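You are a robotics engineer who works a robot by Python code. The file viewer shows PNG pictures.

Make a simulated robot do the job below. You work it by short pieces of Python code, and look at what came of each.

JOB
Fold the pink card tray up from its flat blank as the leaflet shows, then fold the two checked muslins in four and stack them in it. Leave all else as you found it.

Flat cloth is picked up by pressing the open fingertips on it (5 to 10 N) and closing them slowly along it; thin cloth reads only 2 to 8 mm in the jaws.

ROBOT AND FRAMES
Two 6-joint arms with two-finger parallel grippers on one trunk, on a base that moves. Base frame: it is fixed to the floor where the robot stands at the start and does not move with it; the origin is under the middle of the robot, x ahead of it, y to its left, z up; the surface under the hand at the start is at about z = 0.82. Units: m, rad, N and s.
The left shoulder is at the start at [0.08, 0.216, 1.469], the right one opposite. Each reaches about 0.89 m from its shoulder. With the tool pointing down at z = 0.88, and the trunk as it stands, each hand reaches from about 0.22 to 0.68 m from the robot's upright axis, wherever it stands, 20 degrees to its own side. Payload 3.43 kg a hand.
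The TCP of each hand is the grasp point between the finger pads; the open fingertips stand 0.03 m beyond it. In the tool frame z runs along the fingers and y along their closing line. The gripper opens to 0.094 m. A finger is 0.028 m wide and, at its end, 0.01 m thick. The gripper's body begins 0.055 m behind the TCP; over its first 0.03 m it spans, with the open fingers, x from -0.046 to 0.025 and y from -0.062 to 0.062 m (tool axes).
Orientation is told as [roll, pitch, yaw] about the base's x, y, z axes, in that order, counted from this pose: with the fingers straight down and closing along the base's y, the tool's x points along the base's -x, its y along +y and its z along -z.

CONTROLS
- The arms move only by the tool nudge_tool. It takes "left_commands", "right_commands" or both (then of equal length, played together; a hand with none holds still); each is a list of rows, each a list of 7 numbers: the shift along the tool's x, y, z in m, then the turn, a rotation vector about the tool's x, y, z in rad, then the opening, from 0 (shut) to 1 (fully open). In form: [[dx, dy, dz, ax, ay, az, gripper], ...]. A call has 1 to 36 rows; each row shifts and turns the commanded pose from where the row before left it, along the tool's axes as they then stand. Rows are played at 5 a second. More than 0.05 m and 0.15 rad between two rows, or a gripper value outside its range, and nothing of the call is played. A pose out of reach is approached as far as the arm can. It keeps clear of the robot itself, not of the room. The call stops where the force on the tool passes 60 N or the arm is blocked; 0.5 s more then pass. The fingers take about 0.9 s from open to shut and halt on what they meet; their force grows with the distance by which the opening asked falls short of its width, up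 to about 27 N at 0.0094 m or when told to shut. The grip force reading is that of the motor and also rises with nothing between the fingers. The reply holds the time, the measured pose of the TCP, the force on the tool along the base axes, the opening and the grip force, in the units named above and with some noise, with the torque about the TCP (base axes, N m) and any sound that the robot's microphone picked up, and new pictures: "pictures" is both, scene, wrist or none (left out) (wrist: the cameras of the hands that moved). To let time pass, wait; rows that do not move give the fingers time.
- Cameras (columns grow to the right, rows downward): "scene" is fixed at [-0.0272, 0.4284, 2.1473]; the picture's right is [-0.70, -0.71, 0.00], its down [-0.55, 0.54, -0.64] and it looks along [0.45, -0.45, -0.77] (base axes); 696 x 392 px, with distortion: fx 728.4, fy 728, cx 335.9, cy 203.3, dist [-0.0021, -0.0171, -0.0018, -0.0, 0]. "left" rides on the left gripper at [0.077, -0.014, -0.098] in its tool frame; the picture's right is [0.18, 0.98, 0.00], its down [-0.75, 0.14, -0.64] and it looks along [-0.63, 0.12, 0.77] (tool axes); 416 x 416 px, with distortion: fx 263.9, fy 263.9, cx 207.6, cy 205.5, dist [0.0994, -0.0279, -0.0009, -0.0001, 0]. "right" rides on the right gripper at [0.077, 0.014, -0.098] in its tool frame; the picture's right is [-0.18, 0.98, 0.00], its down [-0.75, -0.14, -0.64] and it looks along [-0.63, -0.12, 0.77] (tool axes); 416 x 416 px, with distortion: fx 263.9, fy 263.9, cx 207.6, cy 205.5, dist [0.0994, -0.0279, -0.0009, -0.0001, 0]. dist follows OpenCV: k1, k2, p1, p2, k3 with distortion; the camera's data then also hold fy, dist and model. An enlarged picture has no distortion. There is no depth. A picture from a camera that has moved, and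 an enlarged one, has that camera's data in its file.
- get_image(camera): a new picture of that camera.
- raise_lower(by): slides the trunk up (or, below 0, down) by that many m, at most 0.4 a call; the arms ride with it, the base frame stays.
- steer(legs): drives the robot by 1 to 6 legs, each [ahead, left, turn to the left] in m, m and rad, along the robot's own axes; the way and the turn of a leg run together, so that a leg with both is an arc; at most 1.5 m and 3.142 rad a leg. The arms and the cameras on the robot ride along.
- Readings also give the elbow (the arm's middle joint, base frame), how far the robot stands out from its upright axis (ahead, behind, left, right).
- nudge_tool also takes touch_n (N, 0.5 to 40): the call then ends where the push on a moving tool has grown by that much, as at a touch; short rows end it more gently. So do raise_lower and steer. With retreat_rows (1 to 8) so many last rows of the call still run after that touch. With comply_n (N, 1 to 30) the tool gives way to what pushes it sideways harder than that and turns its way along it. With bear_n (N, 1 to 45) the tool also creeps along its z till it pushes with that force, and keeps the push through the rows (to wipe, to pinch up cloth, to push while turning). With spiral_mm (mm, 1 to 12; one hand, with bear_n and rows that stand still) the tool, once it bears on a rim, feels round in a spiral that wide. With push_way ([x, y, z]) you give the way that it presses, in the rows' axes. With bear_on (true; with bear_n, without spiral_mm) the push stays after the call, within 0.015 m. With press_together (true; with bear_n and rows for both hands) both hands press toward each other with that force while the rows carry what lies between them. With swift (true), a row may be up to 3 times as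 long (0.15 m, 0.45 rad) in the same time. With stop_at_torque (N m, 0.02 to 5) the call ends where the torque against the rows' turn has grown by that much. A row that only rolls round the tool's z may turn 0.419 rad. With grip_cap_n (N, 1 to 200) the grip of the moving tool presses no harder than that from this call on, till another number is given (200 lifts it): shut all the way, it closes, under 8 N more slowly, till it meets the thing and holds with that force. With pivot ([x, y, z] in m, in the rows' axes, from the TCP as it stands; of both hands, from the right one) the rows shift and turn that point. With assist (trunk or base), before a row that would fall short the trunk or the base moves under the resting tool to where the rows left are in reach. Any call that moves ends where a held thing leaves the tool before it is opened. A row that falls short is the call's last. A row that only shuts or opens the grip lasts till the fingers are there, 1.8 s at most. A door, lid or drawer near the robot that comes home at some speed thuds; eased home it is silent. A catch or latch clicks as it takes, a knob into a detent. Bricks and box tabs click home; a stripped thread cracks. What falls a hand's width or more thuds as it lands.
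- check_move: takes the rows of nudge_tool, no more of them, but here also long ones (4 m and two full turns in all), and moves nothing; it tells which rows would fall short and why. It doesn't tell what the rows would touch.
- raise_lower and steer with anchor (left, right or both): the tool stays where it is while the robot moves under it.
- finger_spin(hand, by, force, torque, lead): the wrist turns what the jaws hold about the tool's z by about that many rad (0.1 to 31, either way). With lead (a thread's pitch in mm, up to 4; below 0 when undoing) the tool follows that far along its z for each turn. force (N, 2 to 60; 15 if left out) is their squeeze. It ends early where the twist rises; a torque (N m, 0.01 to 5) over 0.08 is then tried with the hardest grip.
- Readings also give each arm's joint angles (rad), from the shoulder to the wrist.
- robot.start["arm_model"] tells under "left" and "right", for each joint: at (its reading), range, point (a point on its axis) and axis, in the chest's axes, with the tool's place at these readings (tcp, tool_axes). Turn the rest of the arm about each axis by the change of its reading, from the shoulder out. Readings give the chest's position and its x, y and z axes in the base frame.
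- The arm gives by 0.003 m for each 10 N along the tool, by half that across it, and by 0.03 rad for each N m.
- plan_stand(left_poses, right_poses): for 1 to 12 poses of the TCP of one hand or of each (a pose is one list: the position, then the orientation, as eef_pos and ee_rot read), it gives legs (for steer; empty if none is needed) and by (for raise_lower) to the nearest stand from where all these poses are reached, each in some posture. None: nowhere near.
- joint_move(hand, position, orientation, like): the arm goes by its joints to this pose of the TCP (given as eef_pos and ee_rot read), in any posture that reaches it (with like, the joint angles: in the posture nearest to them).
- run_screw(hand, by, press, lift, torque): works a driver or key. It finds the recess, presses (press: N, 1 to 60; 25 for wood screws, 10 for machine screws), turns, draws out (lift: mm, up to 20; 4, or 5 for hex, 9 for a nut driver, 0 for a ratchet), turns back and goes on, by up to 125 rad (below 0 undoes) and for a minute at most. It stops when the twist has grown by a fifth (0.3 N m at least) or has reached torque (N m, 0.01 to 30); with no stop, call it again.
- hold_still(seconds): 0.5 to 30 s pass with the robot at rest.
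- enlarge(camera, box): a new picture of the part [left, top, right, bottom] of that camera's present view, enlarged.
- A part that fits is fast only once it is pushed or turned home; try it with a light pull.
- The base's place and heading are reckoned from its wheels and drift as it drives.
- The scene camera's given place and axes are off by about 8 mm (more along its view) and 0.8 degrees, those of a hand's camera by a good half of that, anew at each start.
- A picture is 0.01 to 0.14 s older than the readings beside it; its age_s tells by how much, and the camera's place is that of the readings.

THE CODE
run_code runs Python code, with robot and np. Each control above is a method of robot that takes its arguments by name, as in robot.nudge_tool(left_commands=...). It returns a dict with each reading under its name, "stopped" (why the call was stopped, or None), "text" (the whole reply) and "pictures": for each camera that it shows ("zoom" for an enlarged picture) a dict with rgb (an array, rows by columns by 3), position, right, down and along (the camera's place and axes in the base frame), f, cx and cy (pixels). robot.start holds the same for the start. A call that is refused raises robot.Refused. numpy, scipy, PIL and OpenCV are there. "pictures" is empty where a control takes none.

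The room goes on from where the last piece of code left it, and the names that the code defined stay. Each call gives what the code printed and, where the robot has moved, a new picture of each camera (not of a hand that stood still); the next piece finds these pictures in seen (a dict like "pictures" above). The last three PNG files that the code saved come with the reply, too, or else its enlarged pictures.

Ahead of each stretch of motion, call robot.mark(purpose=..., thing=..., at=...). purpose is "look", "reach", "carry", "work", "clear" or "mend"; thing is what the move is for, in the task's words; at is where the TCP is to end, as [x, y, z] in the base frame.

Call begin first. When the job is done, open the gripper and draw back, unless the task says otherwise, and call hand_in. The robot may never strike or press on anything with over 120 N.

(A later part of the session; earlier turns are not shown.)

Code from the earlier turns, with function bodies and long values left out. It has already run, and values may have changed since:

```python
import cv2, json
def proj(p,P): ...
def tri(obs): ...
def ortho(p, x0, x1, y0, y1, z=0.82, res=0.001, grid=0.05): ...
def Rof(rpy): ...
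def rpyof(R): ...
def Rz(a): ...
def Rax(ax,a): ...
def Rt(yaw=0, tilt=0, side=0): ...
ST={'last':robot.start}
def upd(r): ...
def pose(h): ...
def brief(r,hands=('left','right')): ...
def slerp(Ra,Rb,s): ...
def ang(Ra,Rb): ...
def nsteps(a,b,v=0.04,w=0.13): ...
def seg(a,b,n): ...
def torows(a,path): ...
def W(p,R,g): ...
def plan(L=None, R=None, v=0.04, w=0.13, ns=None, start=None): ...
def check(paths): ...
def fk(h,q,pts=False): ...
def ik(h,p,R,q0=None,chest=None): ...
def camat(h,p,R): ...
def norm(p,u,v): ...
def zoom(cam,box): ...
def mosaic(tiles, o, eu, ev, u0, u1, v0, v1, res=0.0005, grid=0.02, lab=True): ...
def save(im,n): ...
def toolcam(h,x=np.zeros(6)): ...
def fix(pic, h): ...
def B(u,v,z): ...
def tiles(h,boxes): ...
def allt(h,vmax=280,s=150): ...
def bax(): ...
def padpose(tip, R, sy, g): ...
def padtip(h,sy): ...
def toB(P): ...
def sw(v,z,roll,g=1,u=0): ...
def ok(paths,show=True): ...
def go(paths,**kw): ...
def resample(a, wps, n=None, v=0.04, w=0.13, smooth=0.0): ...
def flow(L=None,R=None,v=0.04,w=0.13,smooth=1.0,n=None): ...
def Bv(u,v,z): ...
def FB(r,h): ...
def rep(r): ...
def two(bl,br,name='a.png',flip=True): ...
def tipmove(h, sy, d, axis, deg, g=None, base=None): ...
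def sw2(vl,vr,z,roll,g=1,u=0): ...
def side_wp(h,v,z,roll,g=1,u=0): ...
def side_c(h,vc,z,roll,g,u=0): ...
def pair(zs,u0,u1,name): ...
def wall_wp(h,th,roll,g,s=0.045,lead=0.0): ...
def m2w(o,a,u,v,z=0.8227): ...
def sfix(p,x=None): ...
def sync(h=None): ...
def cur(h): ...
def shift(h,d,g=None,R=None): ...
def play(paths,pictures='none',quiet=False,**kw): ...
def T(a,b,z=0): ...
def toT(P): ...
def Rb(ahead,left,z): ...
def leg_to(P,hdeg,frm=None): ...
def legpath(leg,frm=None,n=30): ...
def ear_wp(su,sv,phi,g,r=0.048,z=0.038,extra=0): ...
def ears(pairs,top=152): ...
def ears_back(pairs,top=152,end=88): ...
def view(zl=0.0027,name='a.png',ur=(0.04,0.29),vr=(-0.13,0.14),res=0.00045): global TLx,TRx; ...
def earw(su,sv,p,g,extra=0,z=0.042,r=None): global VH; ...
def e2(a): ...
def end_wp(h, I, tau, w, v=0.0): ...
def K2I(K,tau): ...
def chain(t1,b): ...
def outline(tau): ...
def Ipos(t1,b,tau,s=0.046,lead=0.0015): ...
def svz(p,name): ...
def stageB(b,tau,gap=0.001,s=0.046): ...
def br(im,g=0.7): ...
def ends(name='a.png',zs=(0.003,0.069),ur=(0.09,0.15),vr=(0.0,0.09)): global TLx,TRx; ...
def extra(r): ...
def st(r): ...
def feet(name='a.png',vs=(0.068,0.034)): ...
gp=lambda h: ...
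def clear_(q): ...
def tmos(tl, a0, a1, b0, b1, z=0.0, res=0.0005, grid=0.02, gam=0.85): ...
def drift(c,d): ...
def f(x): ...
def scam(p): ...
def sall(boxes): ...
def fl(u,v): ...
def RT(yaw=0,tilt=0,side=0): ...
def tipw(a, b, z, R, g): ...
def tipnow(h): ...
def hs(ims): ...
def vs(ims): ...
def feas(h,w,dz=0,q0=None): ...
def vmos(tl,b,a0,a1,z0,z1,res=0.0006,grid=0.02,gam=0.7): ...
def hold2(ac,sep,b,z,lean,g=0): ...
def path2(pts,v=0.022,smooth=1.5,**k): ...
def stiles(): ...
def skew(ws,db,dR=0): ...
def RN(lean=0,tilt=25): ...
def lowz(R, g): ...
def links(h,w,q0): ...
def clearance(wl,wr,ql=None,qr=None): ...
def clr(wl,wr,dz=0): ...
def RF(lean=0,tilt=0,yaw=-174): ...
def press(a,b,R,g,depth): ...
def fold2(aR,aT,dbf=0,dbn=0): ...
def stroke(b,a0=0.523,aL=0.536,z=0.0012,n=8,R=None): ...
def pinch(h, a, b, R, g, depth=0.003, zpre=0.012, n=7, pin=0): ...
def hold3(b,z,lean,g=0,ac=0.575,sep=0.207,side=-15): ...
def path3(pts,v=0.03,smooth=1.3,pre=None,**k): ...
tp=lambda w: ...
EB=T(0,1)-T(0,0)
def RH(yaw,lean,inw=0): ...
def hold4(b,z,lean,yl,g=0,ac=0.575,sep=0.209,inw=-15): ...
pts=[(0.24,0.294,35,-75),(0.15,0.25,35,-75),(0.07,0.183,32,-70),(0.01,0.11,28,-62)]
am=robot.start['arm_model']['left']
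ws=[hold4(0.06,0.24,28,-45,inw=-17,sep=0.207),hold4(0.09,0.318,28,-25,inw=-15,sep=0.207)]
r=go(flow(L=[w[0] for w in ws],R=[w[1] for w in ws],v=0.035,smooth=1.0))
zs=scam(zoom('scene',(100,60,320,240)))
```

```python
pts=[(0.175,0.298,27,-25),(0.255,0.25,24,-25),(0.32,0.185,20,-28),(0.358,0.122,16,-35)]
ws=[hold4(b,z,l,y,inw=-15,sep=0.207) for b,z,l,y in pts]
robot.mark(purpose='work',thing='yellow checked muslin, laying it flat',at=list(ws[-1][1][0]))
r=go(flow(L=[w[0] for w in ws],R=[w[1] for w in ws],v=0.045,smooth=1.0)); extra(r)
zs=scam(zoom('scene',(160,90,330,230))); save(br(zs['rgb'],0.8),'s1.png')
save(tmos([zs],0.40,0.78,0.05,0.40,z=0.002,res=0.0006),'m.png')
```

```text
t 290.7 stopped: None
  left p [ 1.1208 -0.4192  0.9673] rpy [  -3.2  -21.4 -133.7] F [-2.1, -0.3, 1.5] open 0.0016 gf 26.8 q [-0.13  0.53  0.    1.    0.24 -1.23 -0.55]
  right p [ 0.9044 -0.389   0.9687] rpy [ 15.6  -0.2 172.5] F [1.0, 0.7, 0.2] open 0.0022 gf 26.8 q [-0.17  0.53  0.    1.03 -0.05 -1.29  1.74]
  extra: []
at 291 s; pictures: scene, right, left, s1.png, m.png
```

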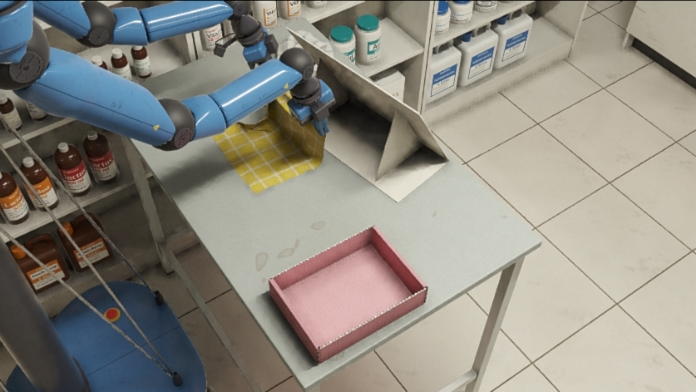

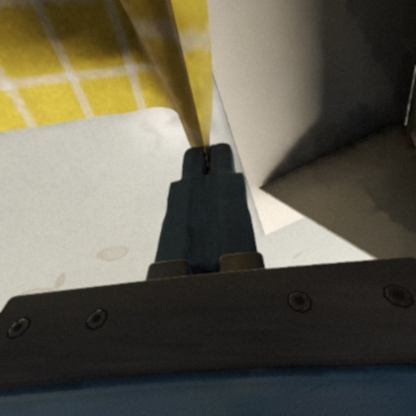

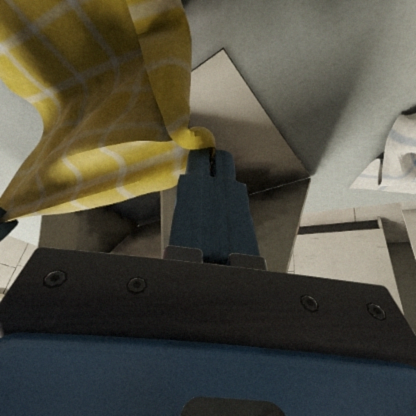

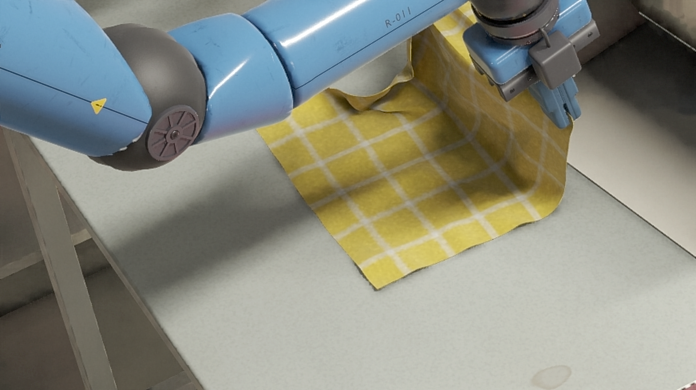

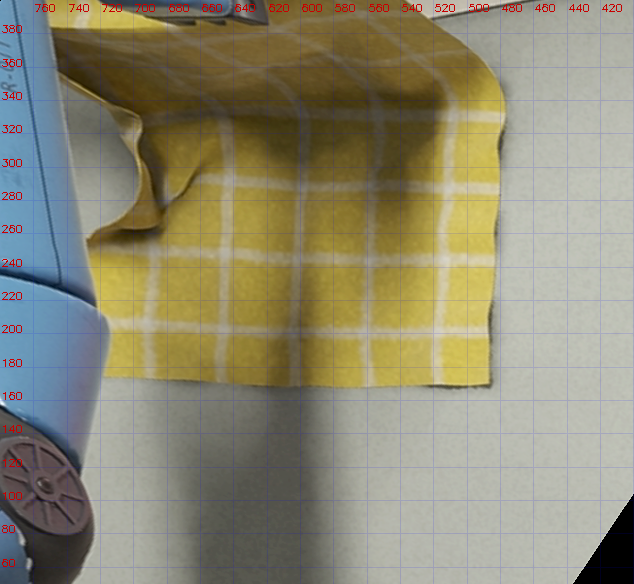

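```python
def hold5(aL,bL,zL,yl,aR,bR,zR,lean,gl=0,gr=0,inw=-15):
    return tipw(aL,bL,zL,RH(yl,lean,inw),gl),tipw(aR,bR,zR,RT(-90,0,lean),gr)
ws=[hold5(0.695,0.315,0.13,-70,0.488,0.32,0.125,16),hold5(0.704,0.265,0.112,-105,0.497,0.275,0.108,16),hold5(0.706,0.218,0.075,-135,0.499,0.23,0.072,16),hold5(0.706,0.188,0.038,-155,0.499,0.202,0.036,16)]
robot.mark(purpose='work',thing='yellow checked muslin, first fold',at=list(ws[-1][1][0]))
P=flow(L=[w[0] for w in ws],R=[w[1] for w in ws],v=0.025,w=0.14,smooth=1.0)
print([round(np.linalg.norm(tp(x)-tp(y)),3) for x,y in zip(P['left'],P['right'])],[round(toT(tp(x))[1]-toT(tp(y))[1],3) for x,y in zip(P['left'],P['right'])])
print([clr(x,y,0)[0] for x,y in zip(P['left'][::3],P['right'][::3])])
r=go(P); extra(r)
zs=scam(zoom('scene',(170,90,340,220))); save(br(zs['rgb'],0.8),'s1.png')
save(tmos([zs],0.40,0.78,0.08,0.40,z=0.002,res=0.0006),'m.png')
```

```text
[np.float64(0.206), np.float64(0.205), np.float64(0.204), np.float64(0.205), np.float64(0.204), np.float64(0.205), np.float64(0.205), np.float64(0.206), np.float64(0.207), np.float64(0.207), np.float64(0.207), np.float64(0.207), np.float64(0.207), np.float64(0.207), np.float64(0.207)] [np.float64(0.002), np.float64(0.004), np.float64(0.006), np.float64(0.008), np.float64(0.009), np.float64(0.009), np.float64(0.009), np.float64(0.008), np.float64(0.007), np.float64(0.004), np.float64(0.001), np.float64(-0.002), np.float64(-0.006), np.float64(-0.01), np.float64(-0.014)]
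[0.07, 0.076, 0.086, 0.074, 0.067]
t 294.6 stopped: None
  left p [ 1.17   -0.2505  0.8849] rpy [ 20.1   8.1 107. ] F [-1.0, -1.1, 0.8] open 0.0016 gf 27.0 q [-0.12  0.02  0.    1.47  0.24 -1.19 -2.67]
  right p [ 0.952  -0.2364  0.8842] rpy [ 15.7  -0.1 172.5] F [1.3, 0.5, 0.2] open 0.0022 gf 26.6 q [-0.31  0.1   0.    1.39 -0.09 -1.23  1.89]
  extra: []
at 295 s; pictures: scene, right, left, s1.png, m.png
```

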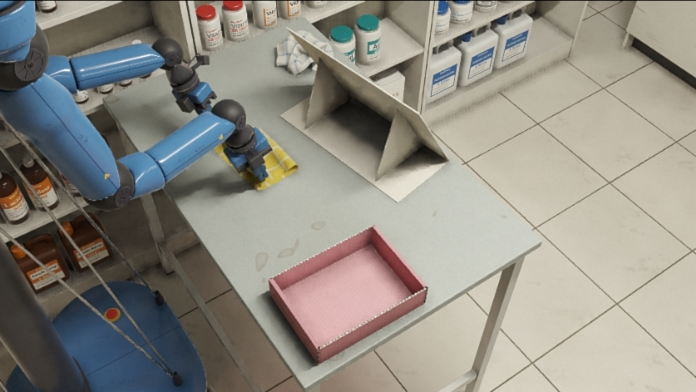

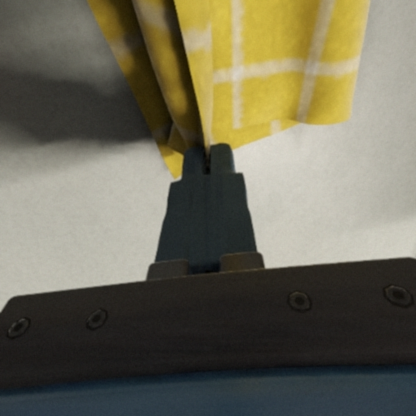

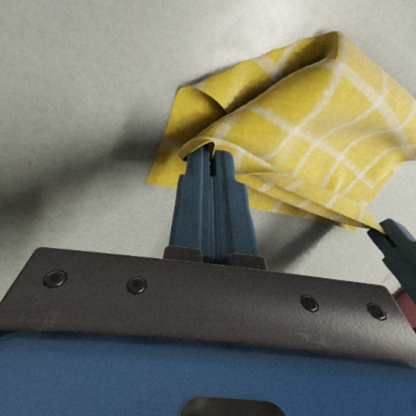

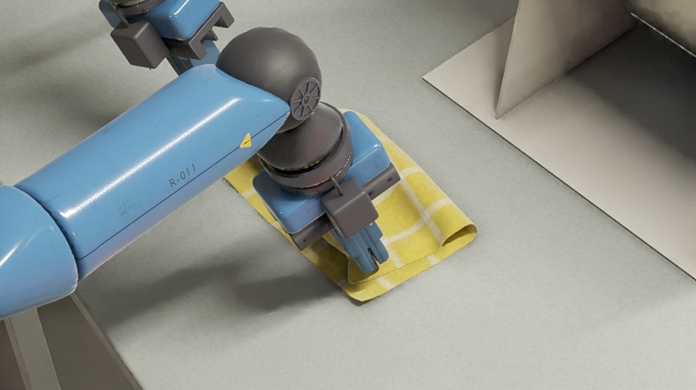

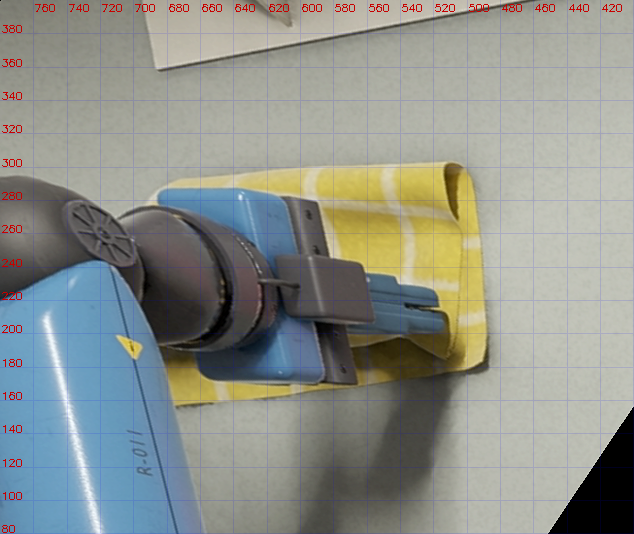

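```python
zl=fix(zoom('left',(136,0,416,280)),'left'); zr=fix(zoom('right',(80,0,380,300)),'right')
save(np.hstack([cv2.resize(br(x['rgb'],0.8),None,fx=1.7,fy=1.7,interpolation=cv2.INTER_CUBIC) for x in (zl,zr)]),'l1.png')
tl=tiles('left',[(x,y,x+150,y+150) for x in (130,266) for y in (0,110)])
tr=tiles('right',[(x,y,x+150,y+150) for x in (70,220) for y in (0,60)])
save(np.hstack([tmos(tl,0.58,0.78,0.12,0.36,z=0.002,res=0.0004),tmos(tr,0.44,0.64,0.12,0.36,z=0.002,res=0.0004)]),'m.png')
```

```text
at 295 s; pictures: l1.png, m.png
```

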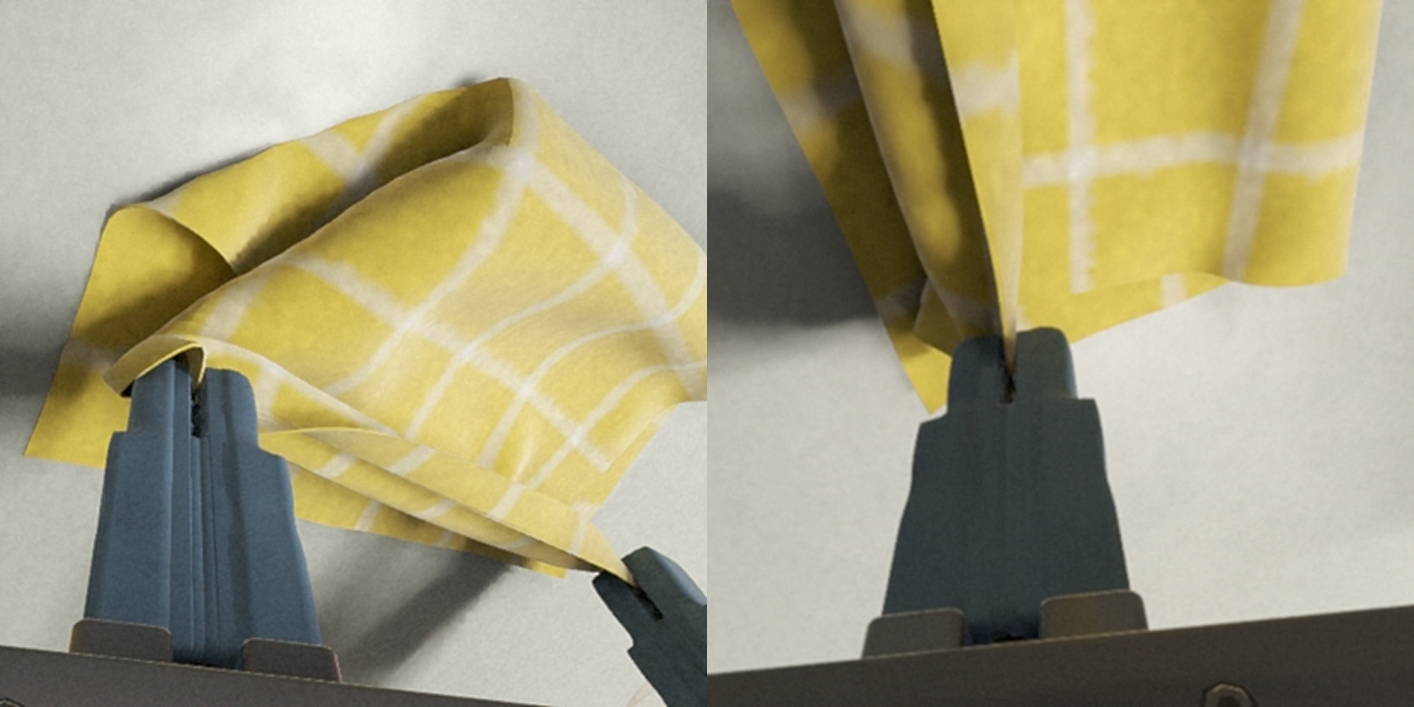

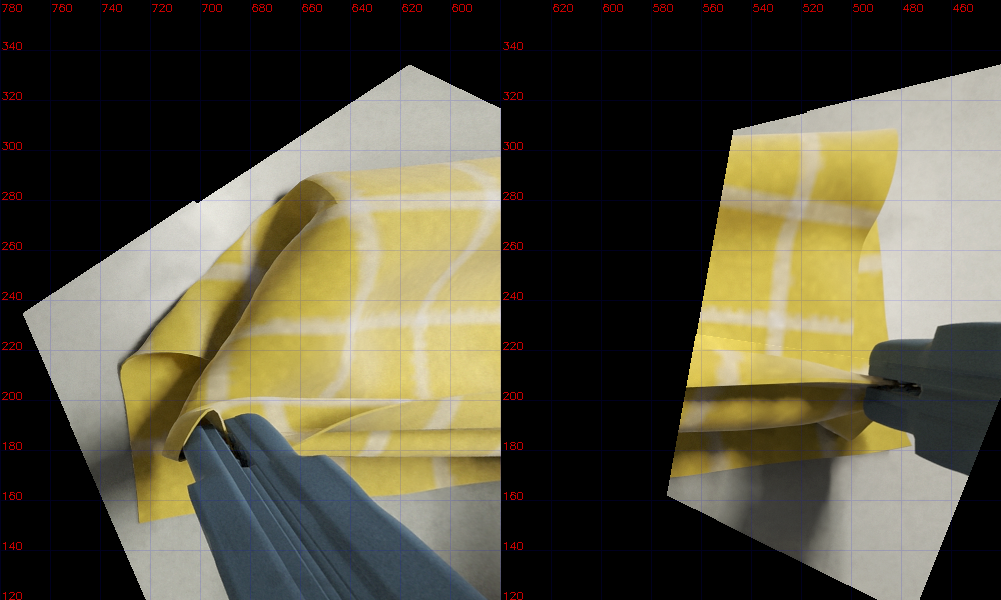

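```python
ws=[hold5(0.706,0.14,0.032,-160,0.499,0.16,0.032,14),hold5(0.706,0.10,0.010,-165,0.499,0.122,0.014,12,inw=-12)]
robot.mark(purpose='mend',thing='left corner of the yellow checked muslin, to grip it squarely',at=list(ws[-1][0][0]))
r=go(flow(L=[w[0] for w in ws],R=[w[1] for w in ws],v=0.022,w=0.14,smooth=1.0),quiet=True)
w=ws[-1][0]; wo=(w[0]+np.array([0,0,0.004]),w[1],0.42)
wu=tipw(0.712,0.105,0.06,RT(-120,0,5),0.42); wh=tipw(0.712,0.105,0.06,RT(-90,0,2),0.40)
P={'left':seg(w,wo,3)+[wo]+resample(wo,[tipw(0.71,0.098,0.045,RH(-160,10,-8),0.42),wh],None,0.025,0.14,1.0)}
print([clr(x,cur('right'))[0] for x in P['left'][::3]])
r=go(P); extra(r)
tl=tiles('left',[(x,y,x+150,y+150) for x in (50,160,266) for y in (0,100)])
save(tmos(tl,0.62,0.80,0.04,0.22,z=0.002,res=0.0003,grid=0.01),'m.png')
zl=fix(zoom('left',(100,0,380,280)),'left'); save(cv2.resize(br(zl['rgb'],0.8),None,fx=1.7,fy=1.7,interpolation=cv2.INTER_CUBIC),'l1.png')
```

```text
[0.066, 0.065, 0.054, 0.053, 0.059]
t 299.8 stopped: None
  left p [ 1.1779 -0.1766  0.909 ] rpy [  1.6   0.1 172.7] F [-0.5, -1.9, 0.1] open 0.0398 gf 0.2 q [-0.29 -0.04  0.    1.65 -0.01 -1.59 -1.27]
  extra: []
at 300 s; pictures: scene, right, left, m.png, l1.png
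```

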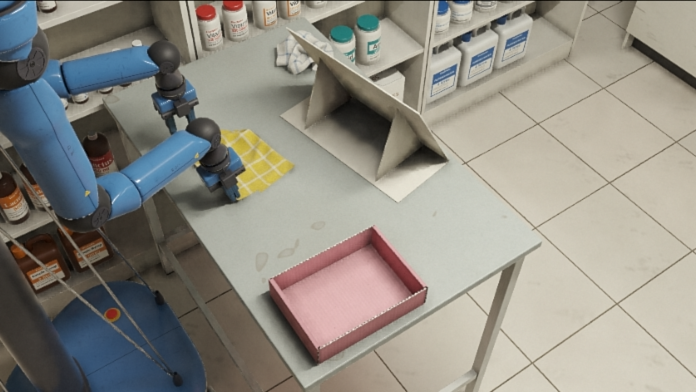

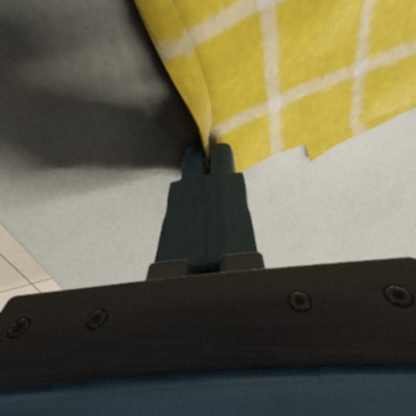

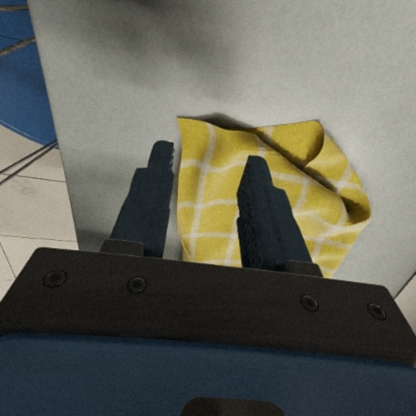

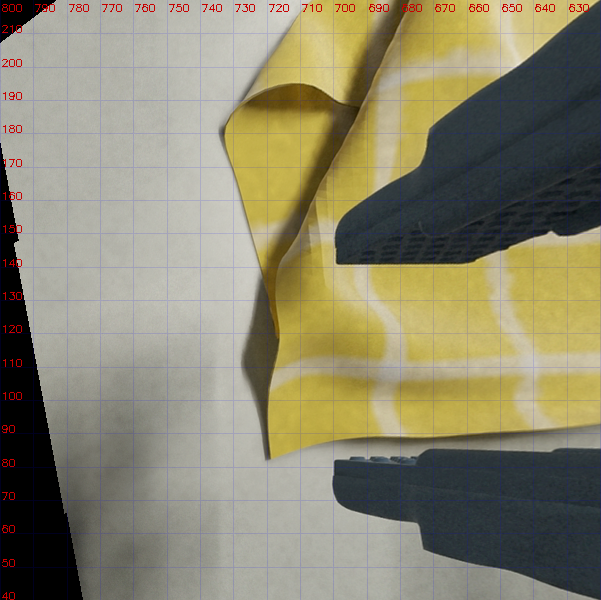

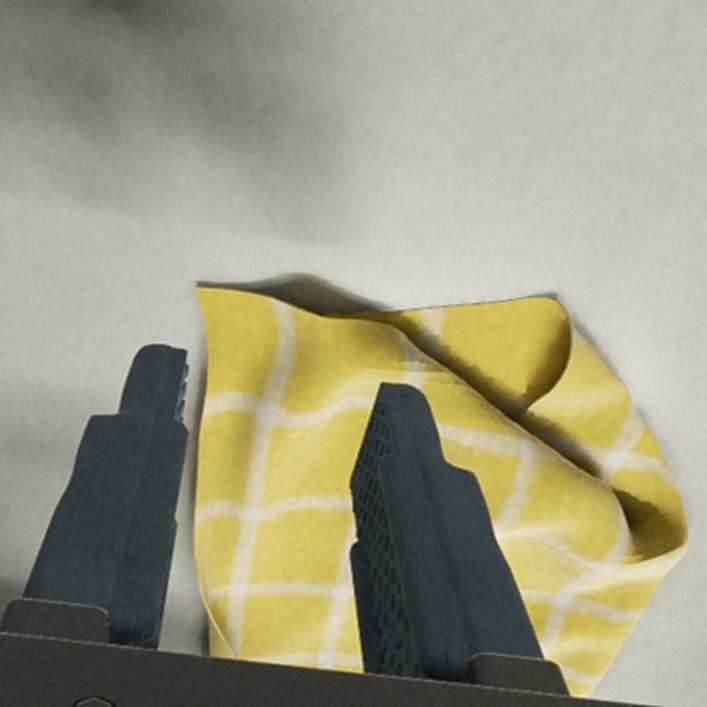

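```python
robot.mark(purpose='reach',thing='left corner of the yellow checked muslin',at=list(T(0.708,0.096,0.027)))
r=pinch('left',0.708,0.096,RT(-91,0,2),0.34)
if 0.0005<r['left_opening']<0.009:
    SEP=0.214
    w0=tipw(0.708,0.097,0.012,RT(-91,0,4),0)
    ws=[hold2(0.60,0.212,0.16,0.10,18),hold2(0.585,SEP,0.25,0.22,28),hold2(0.575,SEP,0.335,0.315,35)]
    n=15
    P={'left':seg(cur('left'),w0,3)+resample(w0,[w[0] for w in ws],n,0.03,0.13,1.2),'right':[cur('right')]*3+resample(cur('right'),[w[1] for w in ws],n,0.03,0.13,1.2)}
    print([float(round(np.linalg.norm(tp(x)-tp(y)),3)) for x,y in zip(P['left'],P['right'])])
    robot.mark(purpose='work',thing='yellow checked muslin, hanging it open by two corners',at=list(ws[-1][0][0]))
    r=go(P); extra(r)
    zs=scam(zoom('scene',(170,40,390,220))); save(br(zs['rgb'],0.7),'s1.png')
```

```text
pressed [1.2, -0.5, 10.5] [0.7105 0.0942 0.0005]
t 308.4 stopped: None
  left p [ 1.1737 -0.1682  0.8516] rpy [  2.1   0.2 171.6] F [-0.7, -0.4, 11.9] open 0.0049 gf 17.7 q [-0.32 -0.03  0.    1.46 -0.01 -1.4  -1.26]
  extra: []
[0.7091 0.0958 0.0012]
[0.211, 0.211, 0.21, 0.211, 0.211, 0.212, 0.213, 0.213, 0.213, 0.214, 0.214, 0.214, 0.214, 0.214, 0.214, 0.214, 0.214, 0.214]
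t 312.6 stopped: None
  left p [ 1.1214 -0.3867  1.158 ] rpy [ 34.7   0.  172.8] F [0.1, -2.8, 0.1] open 0.0016 gf 27.4 q [-0.29  0.38  0.    1.79 -0.17 -1.59 -1.33]
  right p [ 0.9049 -0.3575  1.1579] rpy [ 34.8  -0.2 172.4] F [-0.9, 0.6, 1.0] open 0.002 gf 27.3 q [-0.2   0.35  0.    1.83 -0.11 -1.59  1.73]
  extra: []
at 313 s; pictures: scene, right, left, s1.png
```

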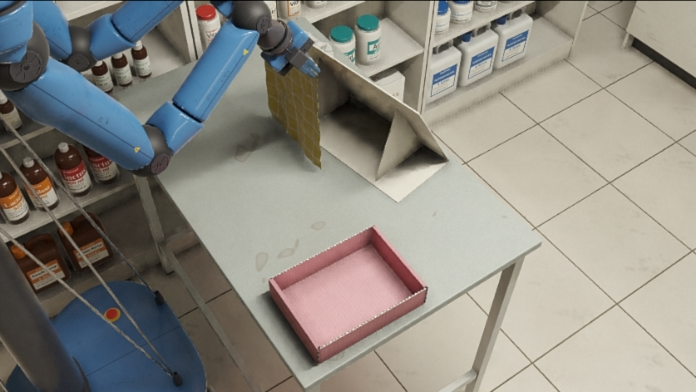

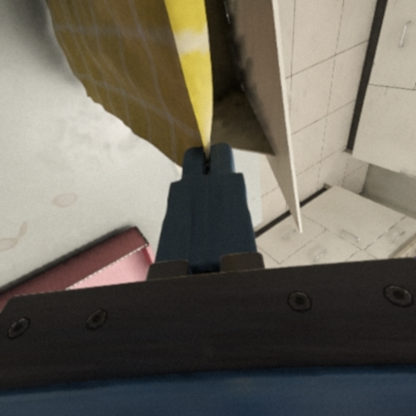

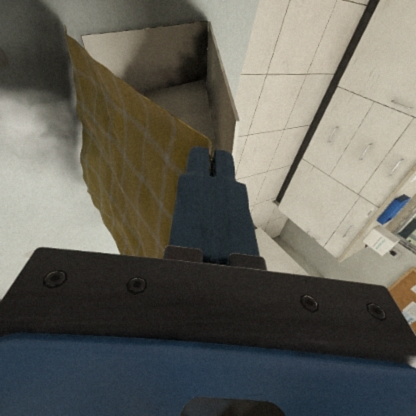

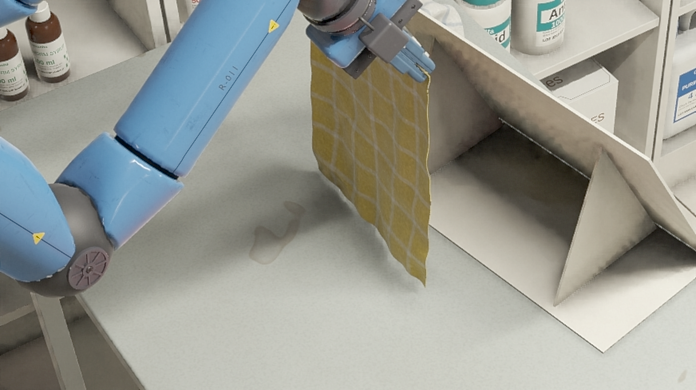

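```python
AC=0.575; SEP=0.216
robot.mark(purpose='work',thing='yellow checked muslin, laying it flat',at=list(hold2(AC,SEP,0.01,0.11,28)[1][0]))
r=go(path2([(0.24,0.292,35),(0.15,0.245,35),(0.07,0.18,32),(0.012,0.112,28)],v=0.042)); extra(r)
zs=scam(zoom('scene',(150,90,320,230))); save(br(zs['rgb'],0.8),'s1.png')
save(tmos([zs],0.40,0.78,0.0,0.34,z=0.002,res=0.0006),'m.png')
```

```text
t 317.0 stopped: None
  left p [ 1.1625 -0.0679  0.9588] rpy [ 27.7   0.  172.6] F [0.2, -1.2, 1.6] open 0.0016 gf 27.0 q [-0.77 -0.48  0.    2.1  -0.35 -1.28 -0.75]
  right p [ 0.9463 -0.0389  0.959 ] rpy [ 27.7  -0.3 172.2] F [-1.0, 1.5, 1.4] open 0.002 gf 26.7 q [-0.57 -0.56  0.    2.14 -0.28 -1.18  2.19]
  extra: []
at 317 s; pictures: scene, right, left, s1.png, m.png
```

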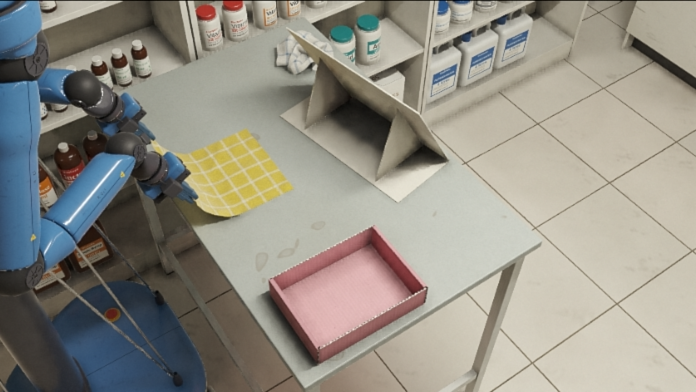

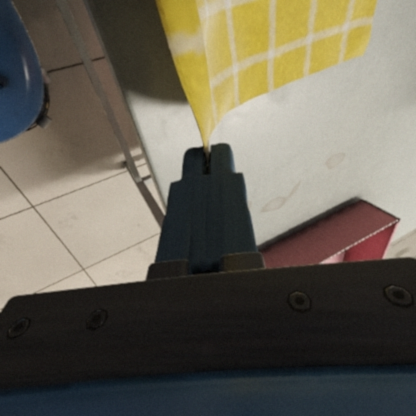

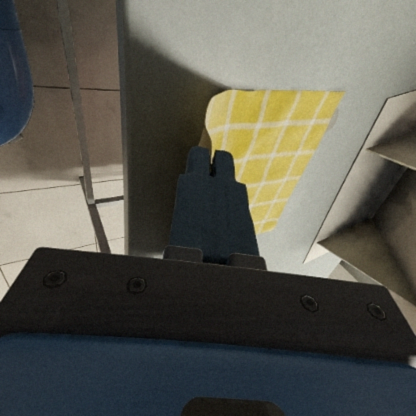

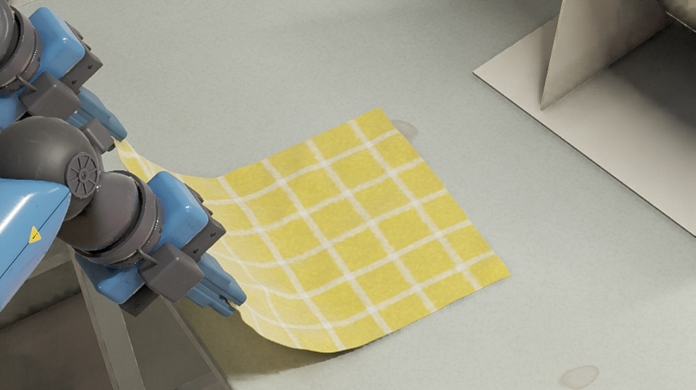

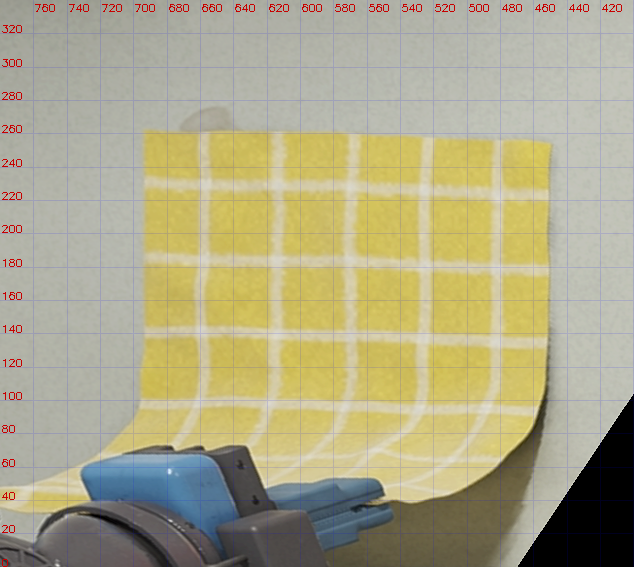

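```python
def hold6(b,z,lean,db=0,ac=0.572,sep=0.216,g=0):
    return tipw(ac+sep/2,b+db,z,RT(-90,0,lean),g),tipw(ac-sep/2,b,z,RT(-90,0,lean),g)
for dz in (0,-0.045):
  for p_ in [(0.195,0.072,-6,0.008),(0.228,0.032,-10,0.011),(0.225,0.013,-8,0.012),(0.225,0.013,-15,0.012)]:
    wl,wr=hold6(*p_); ql,el=feas('left',wl,dz); qr,er=feas('right',wr,dz); print(dz,p_,round(ql[3],2),round(el,4),round(qr[3],2),round(er,4))
print(ST['last']['chest position'])
```

```text
0 (0.195, 0.072, -6, 0.008) 1.17 0.0 1.27 0.0
0 (0.228, 0.032, -10, 0.011) 0.57 0.0 0.79 0.0
0 (0.225, 0.013, -8, 0.012) 0.5 0.0 0.75 0.0
0 (0.225, 0.013, -15, 0.012) 0.22 0.0151 0.22 0.0005
-0.045 (0.195, 0.072, -6, 0.008) 1.33 0.0 1.42 0.0
-0.045 (0.228, 0.032, -10, 0.011) 0.88 0.0 1.03 0.0
-0.045 (0.225, 0.013, -8, 0.012) 0.86 0.0 1.01 0.0
-0.045 (0.225, 0.013, -15, 0.012) 0.56 0.0 0.79 0.0
[1.1179, 0.2489, 1.5012]
at 317 s; pictures: none, as the robot has not moved
```

```python
ws=[hold6(*p_) for p_ in [(0.07,0.128,18,0.002),(0.14,0.118,6,0.005),(0.195,0.078,-4,0.008),(0.229,0.034,-8,0.011),(0.226,0.013,-8,0.011)]]
robot.mark(purpose='work',thing='yellow checked muslin, first fold',at=list(ws[-1][1][0]))
r=go(flow(L=[w[0] for w in ws],R=[w[1] for w in ws],v=0.022,smooth=1.0)); extra(r)
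tl=tiles('left',[(x,y,x+150,y+150) for x in (0,133,266) for y in (30,120)])
tr=tiles('right',[(x,y,x+150,y+150) for x in (0,133,266) for y in (0,90)])
save(np.hstack([tmos(tl,0.60,0.74,0.07,0.30,z=0.002,res=0.0004),tmos(tr,0.42,0.56,0.07,0.30,z=0.002,res=0.0004)]),'m.png')
```

```text
t 320.4 stopped: None
  left p [ 1.1286 -0.3081  0.8615] rpy [ -8.1  -0.1 172.7] F [0.1, 0.5, 1.0] open 0.0016 gf 26.4 q [-0.25  0.62  0.    0.52  0.04 -1.28 -1.32]
  right p [ 0.9126 -0.2685  0.8621] rpy [ -8.1  -0.1 172.3] F [-1.1, 0.0, -0.2] open 0.0022 gf 27.2 q [-0.17  0.5   0.    0.74  0.02 -1.38  1.73]
  extra: []
at 320 s; pictures: scene, right, left, m.png
```

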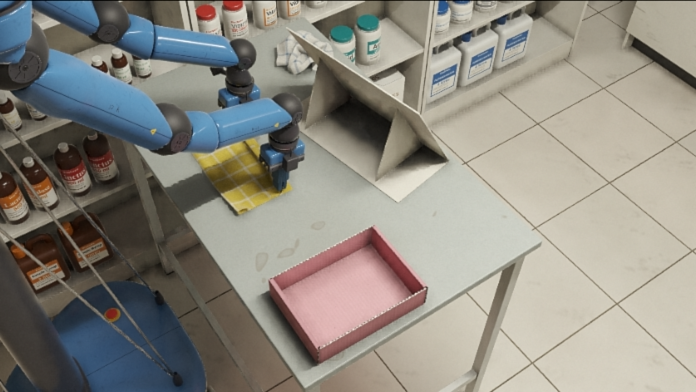

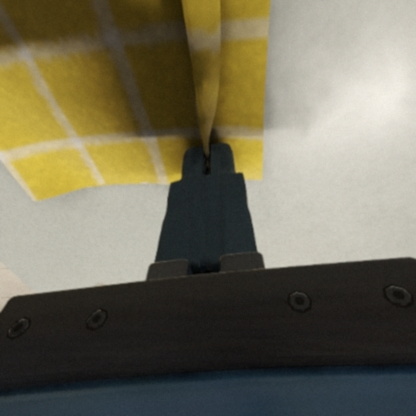

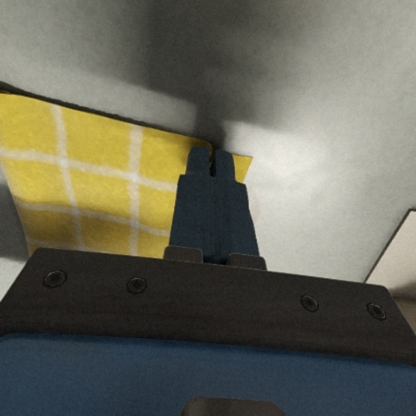

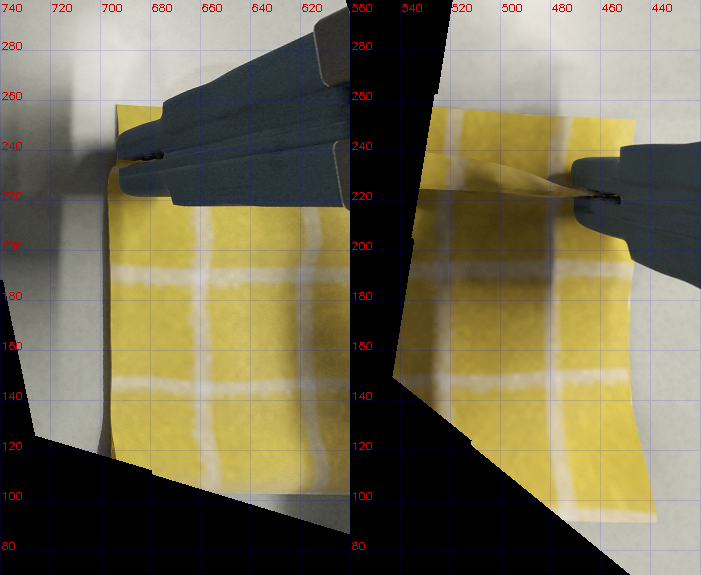

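```python
l0,r0=cur('left'),cur('right')
lo=(l0[0]+EB*0.004,l0[1],0.42); ro=(r0[0]+EB*0.004,r0[1],0.46)
Lw=[tipw(0.68,0.243,0.05,RT(-100,0,-4),0.42),tipw(0.682,0.25,0.06,RF(-3,3,-150),0.38),tipw(0.68,0.246,0.05,RF(-3,3),0.36)]
Rw=[tipw(0.466,0.228,0.055,RT(-85,0,-4),0.46),tipw(0.56,0.14,0.075,RT(-42,16,0),0.4),tipw(0.68,0.119,0.05,RN(-3,30),0.36)]
n=16
P={'left':seg(l0,lo,3)+[lo]+resample(lo,Lw,n,0.025,0.14,1.0),'right':seg(r0,ro,3)+[ro]+resample(ro,Rw,n,0.025,0.14,1.0)}
cl=[clr(x,y)[0] for x,y in zip(P['left'][1::2],P['right'][1::2])]; print(cl)
for h,w in (('left',press(0.68,0.246,RF(-3,3),0.36,0.003)),('right',press(0.68,0.119,RN(-3,30),0.36,0.003))): print(feas(h,w))
L_,R_=fold2(0.45,0.485)
for x,y in zip(L_,R_): print(np.round(feas('left',x,0,np.array([-0.25,0.39,0,1.1,0,-1.5,-2.8]))[0],2),round(feas('left',x,0,np.array([-0.25,0.39,0,1.1,0,-1.5,-2.8]))[1],4),clr(x,y))
print(ok(P))
```

```text
[0.069, 0.069, 0.06, 0.047, 0.051, 0.045, 0.03, 0.021, 0.019, 0.025]
(array([-0.24  ,  0.5866,  0.    ,  0.551 ,  0.0743, -1.176 , -2.8287]), np.float64(3.798057489224612e-11))
(array([-0.9249,  0.1497,  0.    ,  1.1518, -0.5093, -1.0644,  1.1091]), np.float64(8.247246855615225e-11))
[-0.32  0.55  0.    0.82  0.05 -1.49 -2.72] 0.0 (0.05, 0.0, 0.82, -2.72)
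[-0.41  0.56  0.    0.92  0.04 -1.55 -2.63] 0.0 (0.051, 0.0, 0.92, -2.63)
[-0.51  0.54  0.    0.96 -0.02 -1.46 -2.53] 0.0 (0.056, 0.0, 0.96, -2.53)
[-0.61  0.56  0.    0.82 -0.11 -1.26 -2.4 ] 0.0 (0.061, 0.0, 0.82, -2.4)
[-0.66  0.65  0.    0.54 -0.18 -1.04 -2.3 ] 0.0 (0.052, 0.0, 0.54, -2.3)
[-0.68  0.78  0.    0.22 -0.23 -0.83 -2.22] 0.0035 (0.048, 0.004, 0.22, -2.22)
True
at 320 s; pictures: scene
```

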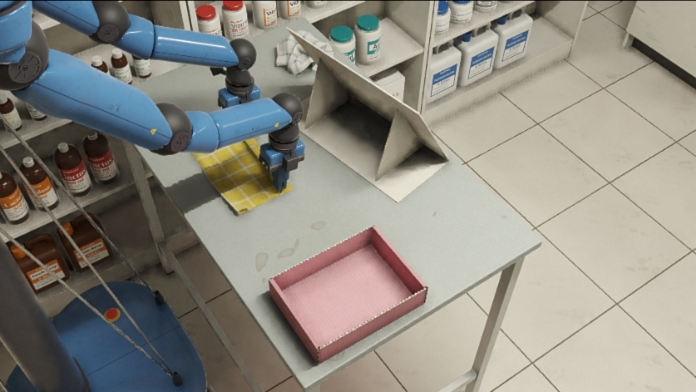

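```python
Lw[-1]=tipw(0.68,0.246,0.06,RF(-3,3),0.36); Rw[-1]=tipw(0.68,0.119,0.064,RN(-3,30),0.36)
P={'left':seg(l0,lo,3)+[lo]+resample(lo,Lw,n,0.025,0.14,1.0),'right':seg(r0,ro,3)+[ro]+resample(ro,Rw,n,0.025,0.14,1.0)}
print(min(clr(x,y)[0] for x,y in zip(P['left'][1::2],P['right'][1::2])))
robot.mark(purpose='reach',thing='left corners of the half-folded yellow muslin',at=list(Rw[-1][0]))
r=go(P); extra(r)
tl=tiles('left',[(x,y,x+150,y+150) for x in (70,170,266) for y in (0,110)])
tr=tiles('right',[(x,y,x+150,y+150) for x in (0,133,230) for y in (0,110)])
save(np.hstack([tmos(tl,0.56,0.74,0.07,0.30,z=0.003,res=0.0004,grid=0.01),tmos(tr,0.56,0.74,0.07,0.30,z=0.003,res=0.0004,grid=0.01)]),'m.png')
zs=scam(zoom('scene',(170,110,320,230))); save(br(zs['rgb'],0.8),'s1.png')
```

```text
0.013
t 324.9 stopped: None
  left p [ 1.1299 -0.3154  0.9088] rpy [ 2.9 -3.7 88.6] F [-0.2, -0.6, -0.7] open 0.0337 gf 0.2 q [-0.23  0.46  0.    0.98  0.07 -1.48 -2.8 ]
  right p [ 1.1458 -0.1724  0.9092] rpy [ -3.9 -29.7 -95.8] F [-1.9, -0.5, 1.4] open 0.0344 gf 0.1 q [-0.93  0.1   0.    1.41 -0.47 -1.25  1.  ]
  extra: []
at 325 s; pictures: scene, right, left, m.png, s1.png
```

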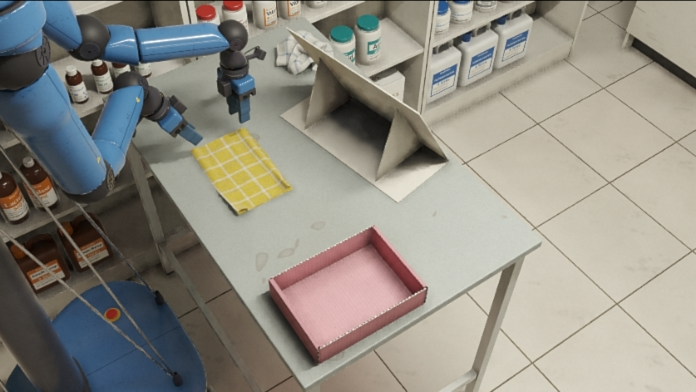

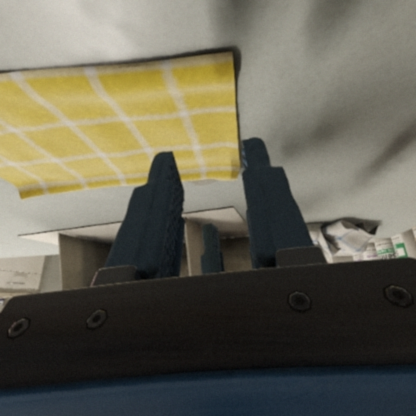

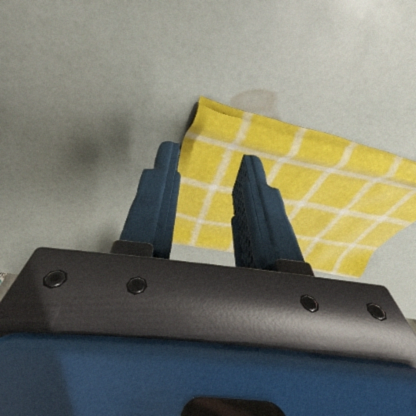

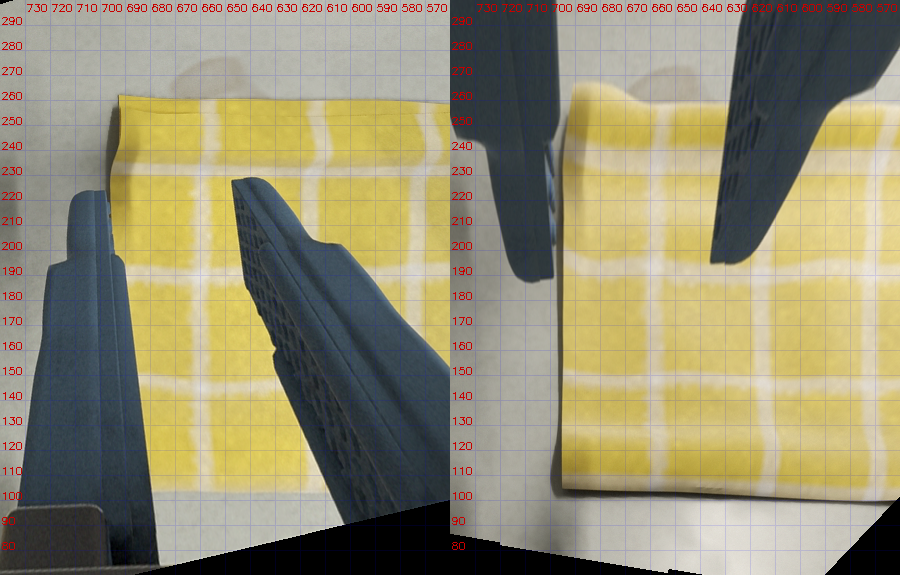

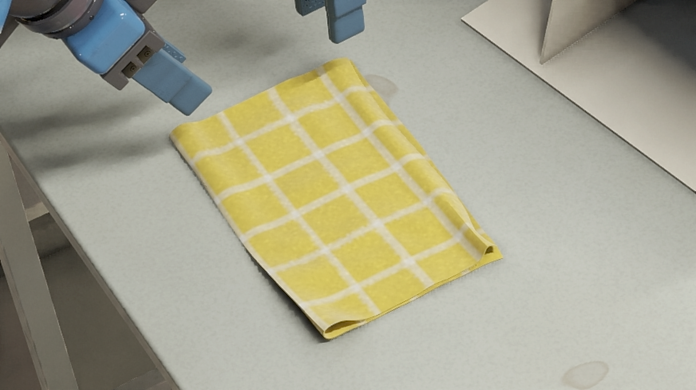

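```python
def pinch2(L,R,depth=0.0028,n=7,zpre=0.010):
    # L,R: (a,b,R,g,pin)
    pre={};wp={};wc={}
    for h,(a,b,Q,g,pin) in (('left',L),('right',R)):
        pre[h]=tipw(a,b,zpre+lowz(Q,g),Q,g); wp[h]=press(a,b,Q,g,depth); y=Q[:,1].copy(); y[2]=0
        wc[h]=(press(a,b,Q,0,depth-0.0003)[0]+pin*0.047*g*y,Q,0.0)
    r=go(plan(L=[pre['left'],wp['left'],wp['left']],R=[pre['right'],wp['right'],wp['right']],v=[0.025,0.006,0.01],ns=[1,3,1]),quiet=True)
    print('pressed',r['left_ft_force'],r['right_ft_force'],tipnow('left'),tipnow('right'))
    r=go(plan(L=[wc['left']]*2,R=[wc['right']]*2,ns=[n,2])); extra(r); print(tipnow('left'),tipnow('right')); return r
robot.mark(purpose='reach',thing='left corners of the half-folded yellow muslin',at=list(T(0.668,0.119,0.027)))
r=upd(robot.raise_lower(by=-0.04)); sync(); print(r['chest position'],tipnow('left'),tipnow('right'))
r=pinch2((0.684,0.243,RF(-3,3),0.34,+1),(0.684,0.119,RN(-3,30),0.34,-1))
```

```text
[1.118, 0.2492, 1.4618] [0.6843 0.2436 0.0184] [0.6799 0.1175 0.0231]
pressed [3.9, 1.3, 8.5] [-3.7, 0.9, 6.8] [0.6847 0.2437 0.0015] [0.6843 0.1193 0.0076]
t 329.5 stopped: None
  left p [ 1.1147 -0.3135  0.8517] rpy [ 2.9 -2.9 88. ] F [2.7, 1.0, 7.1] open 0.0054 gf 3.3 q [-0.26  0.49  0.    0.87  0.07 -1.39 -2.79]
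  right p [ 1.1347 -0.1732  0.854 ] rpy [ -3.1 -30.  -96.1] F [1.1, 1.4, 7.8] open 0.0112 gf 26.3 q [-0.9   0.08  0.    1.37 -0.47 -1.19  1.01]
  extra: []
[0.6687 0.2453 0.0014] [0.6699 0.1199 0.0076]
at 330 s; pictures: scene, right, left
```

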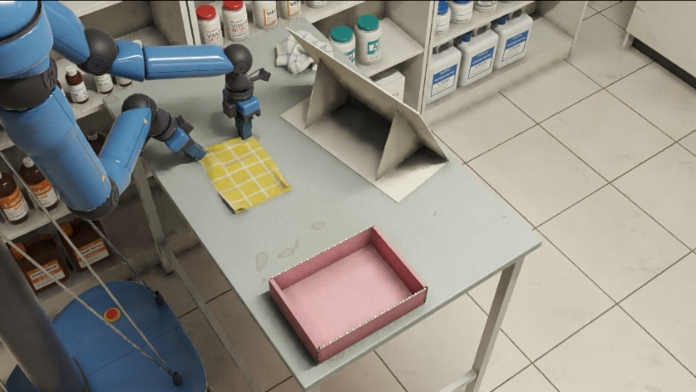

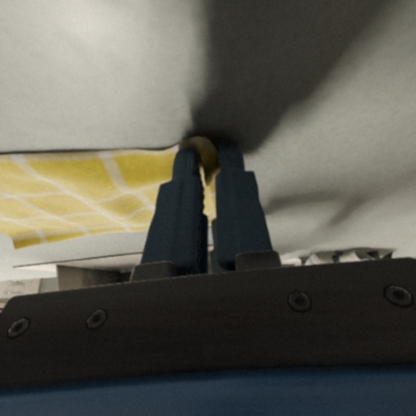

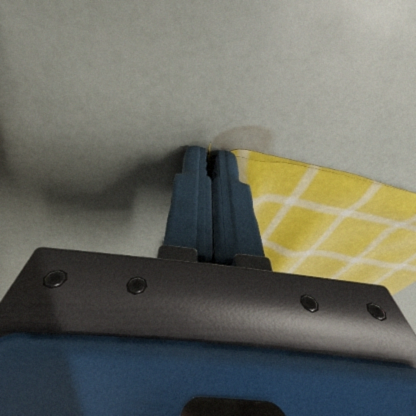

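```python
robot.mark(purpose='work',thing='yellow checked muslin, second fold',at=list(T(0.49,0.116,0.05)))
up=lambda h,d: shift(h,[0,0,d])
r=go(plan(L=[up('left',0.002),up('left',0.0028),up('left',0.0028)],R=[up('right',0.002),up('right',0.0028),up('right',0.0028)],ns=[2,2,2]))
zl=fix(zoom('left',(150,100,290,240)),'left'); zr=fix(zoom('right',(140,100,280,240)),'right')
save(np.hstack([cv2.resize(br(x['rgb'],0.6),None,fx=1.5,fy=1.5,interpolation=cv2.INTER_CUBIC) for x in (zl,zr)]),'l1.png')
```

```text
t 331.2 stopped: None
  left p [ 1.1135 -0.3133  0.8519] rpy [ 2.9 -3.  88. ] F [0.2, 0.9, 3.5] open 0.0016 gf 27.3 q [-0.26  0.49  0.    0.87  0.07 -1.39 -2.79]
  right p [ 1.1329 -0.1725  0.8541] rpy [ -3.2 -30.  -96.1] F [0.5, -0.7, 4.0] open 0.0112 gf 26.1 q [-0.9   0.08  0.    1.38 -0.47 -1.19  1.01]
at 331 s; pictures: scene, left, l1.png
```

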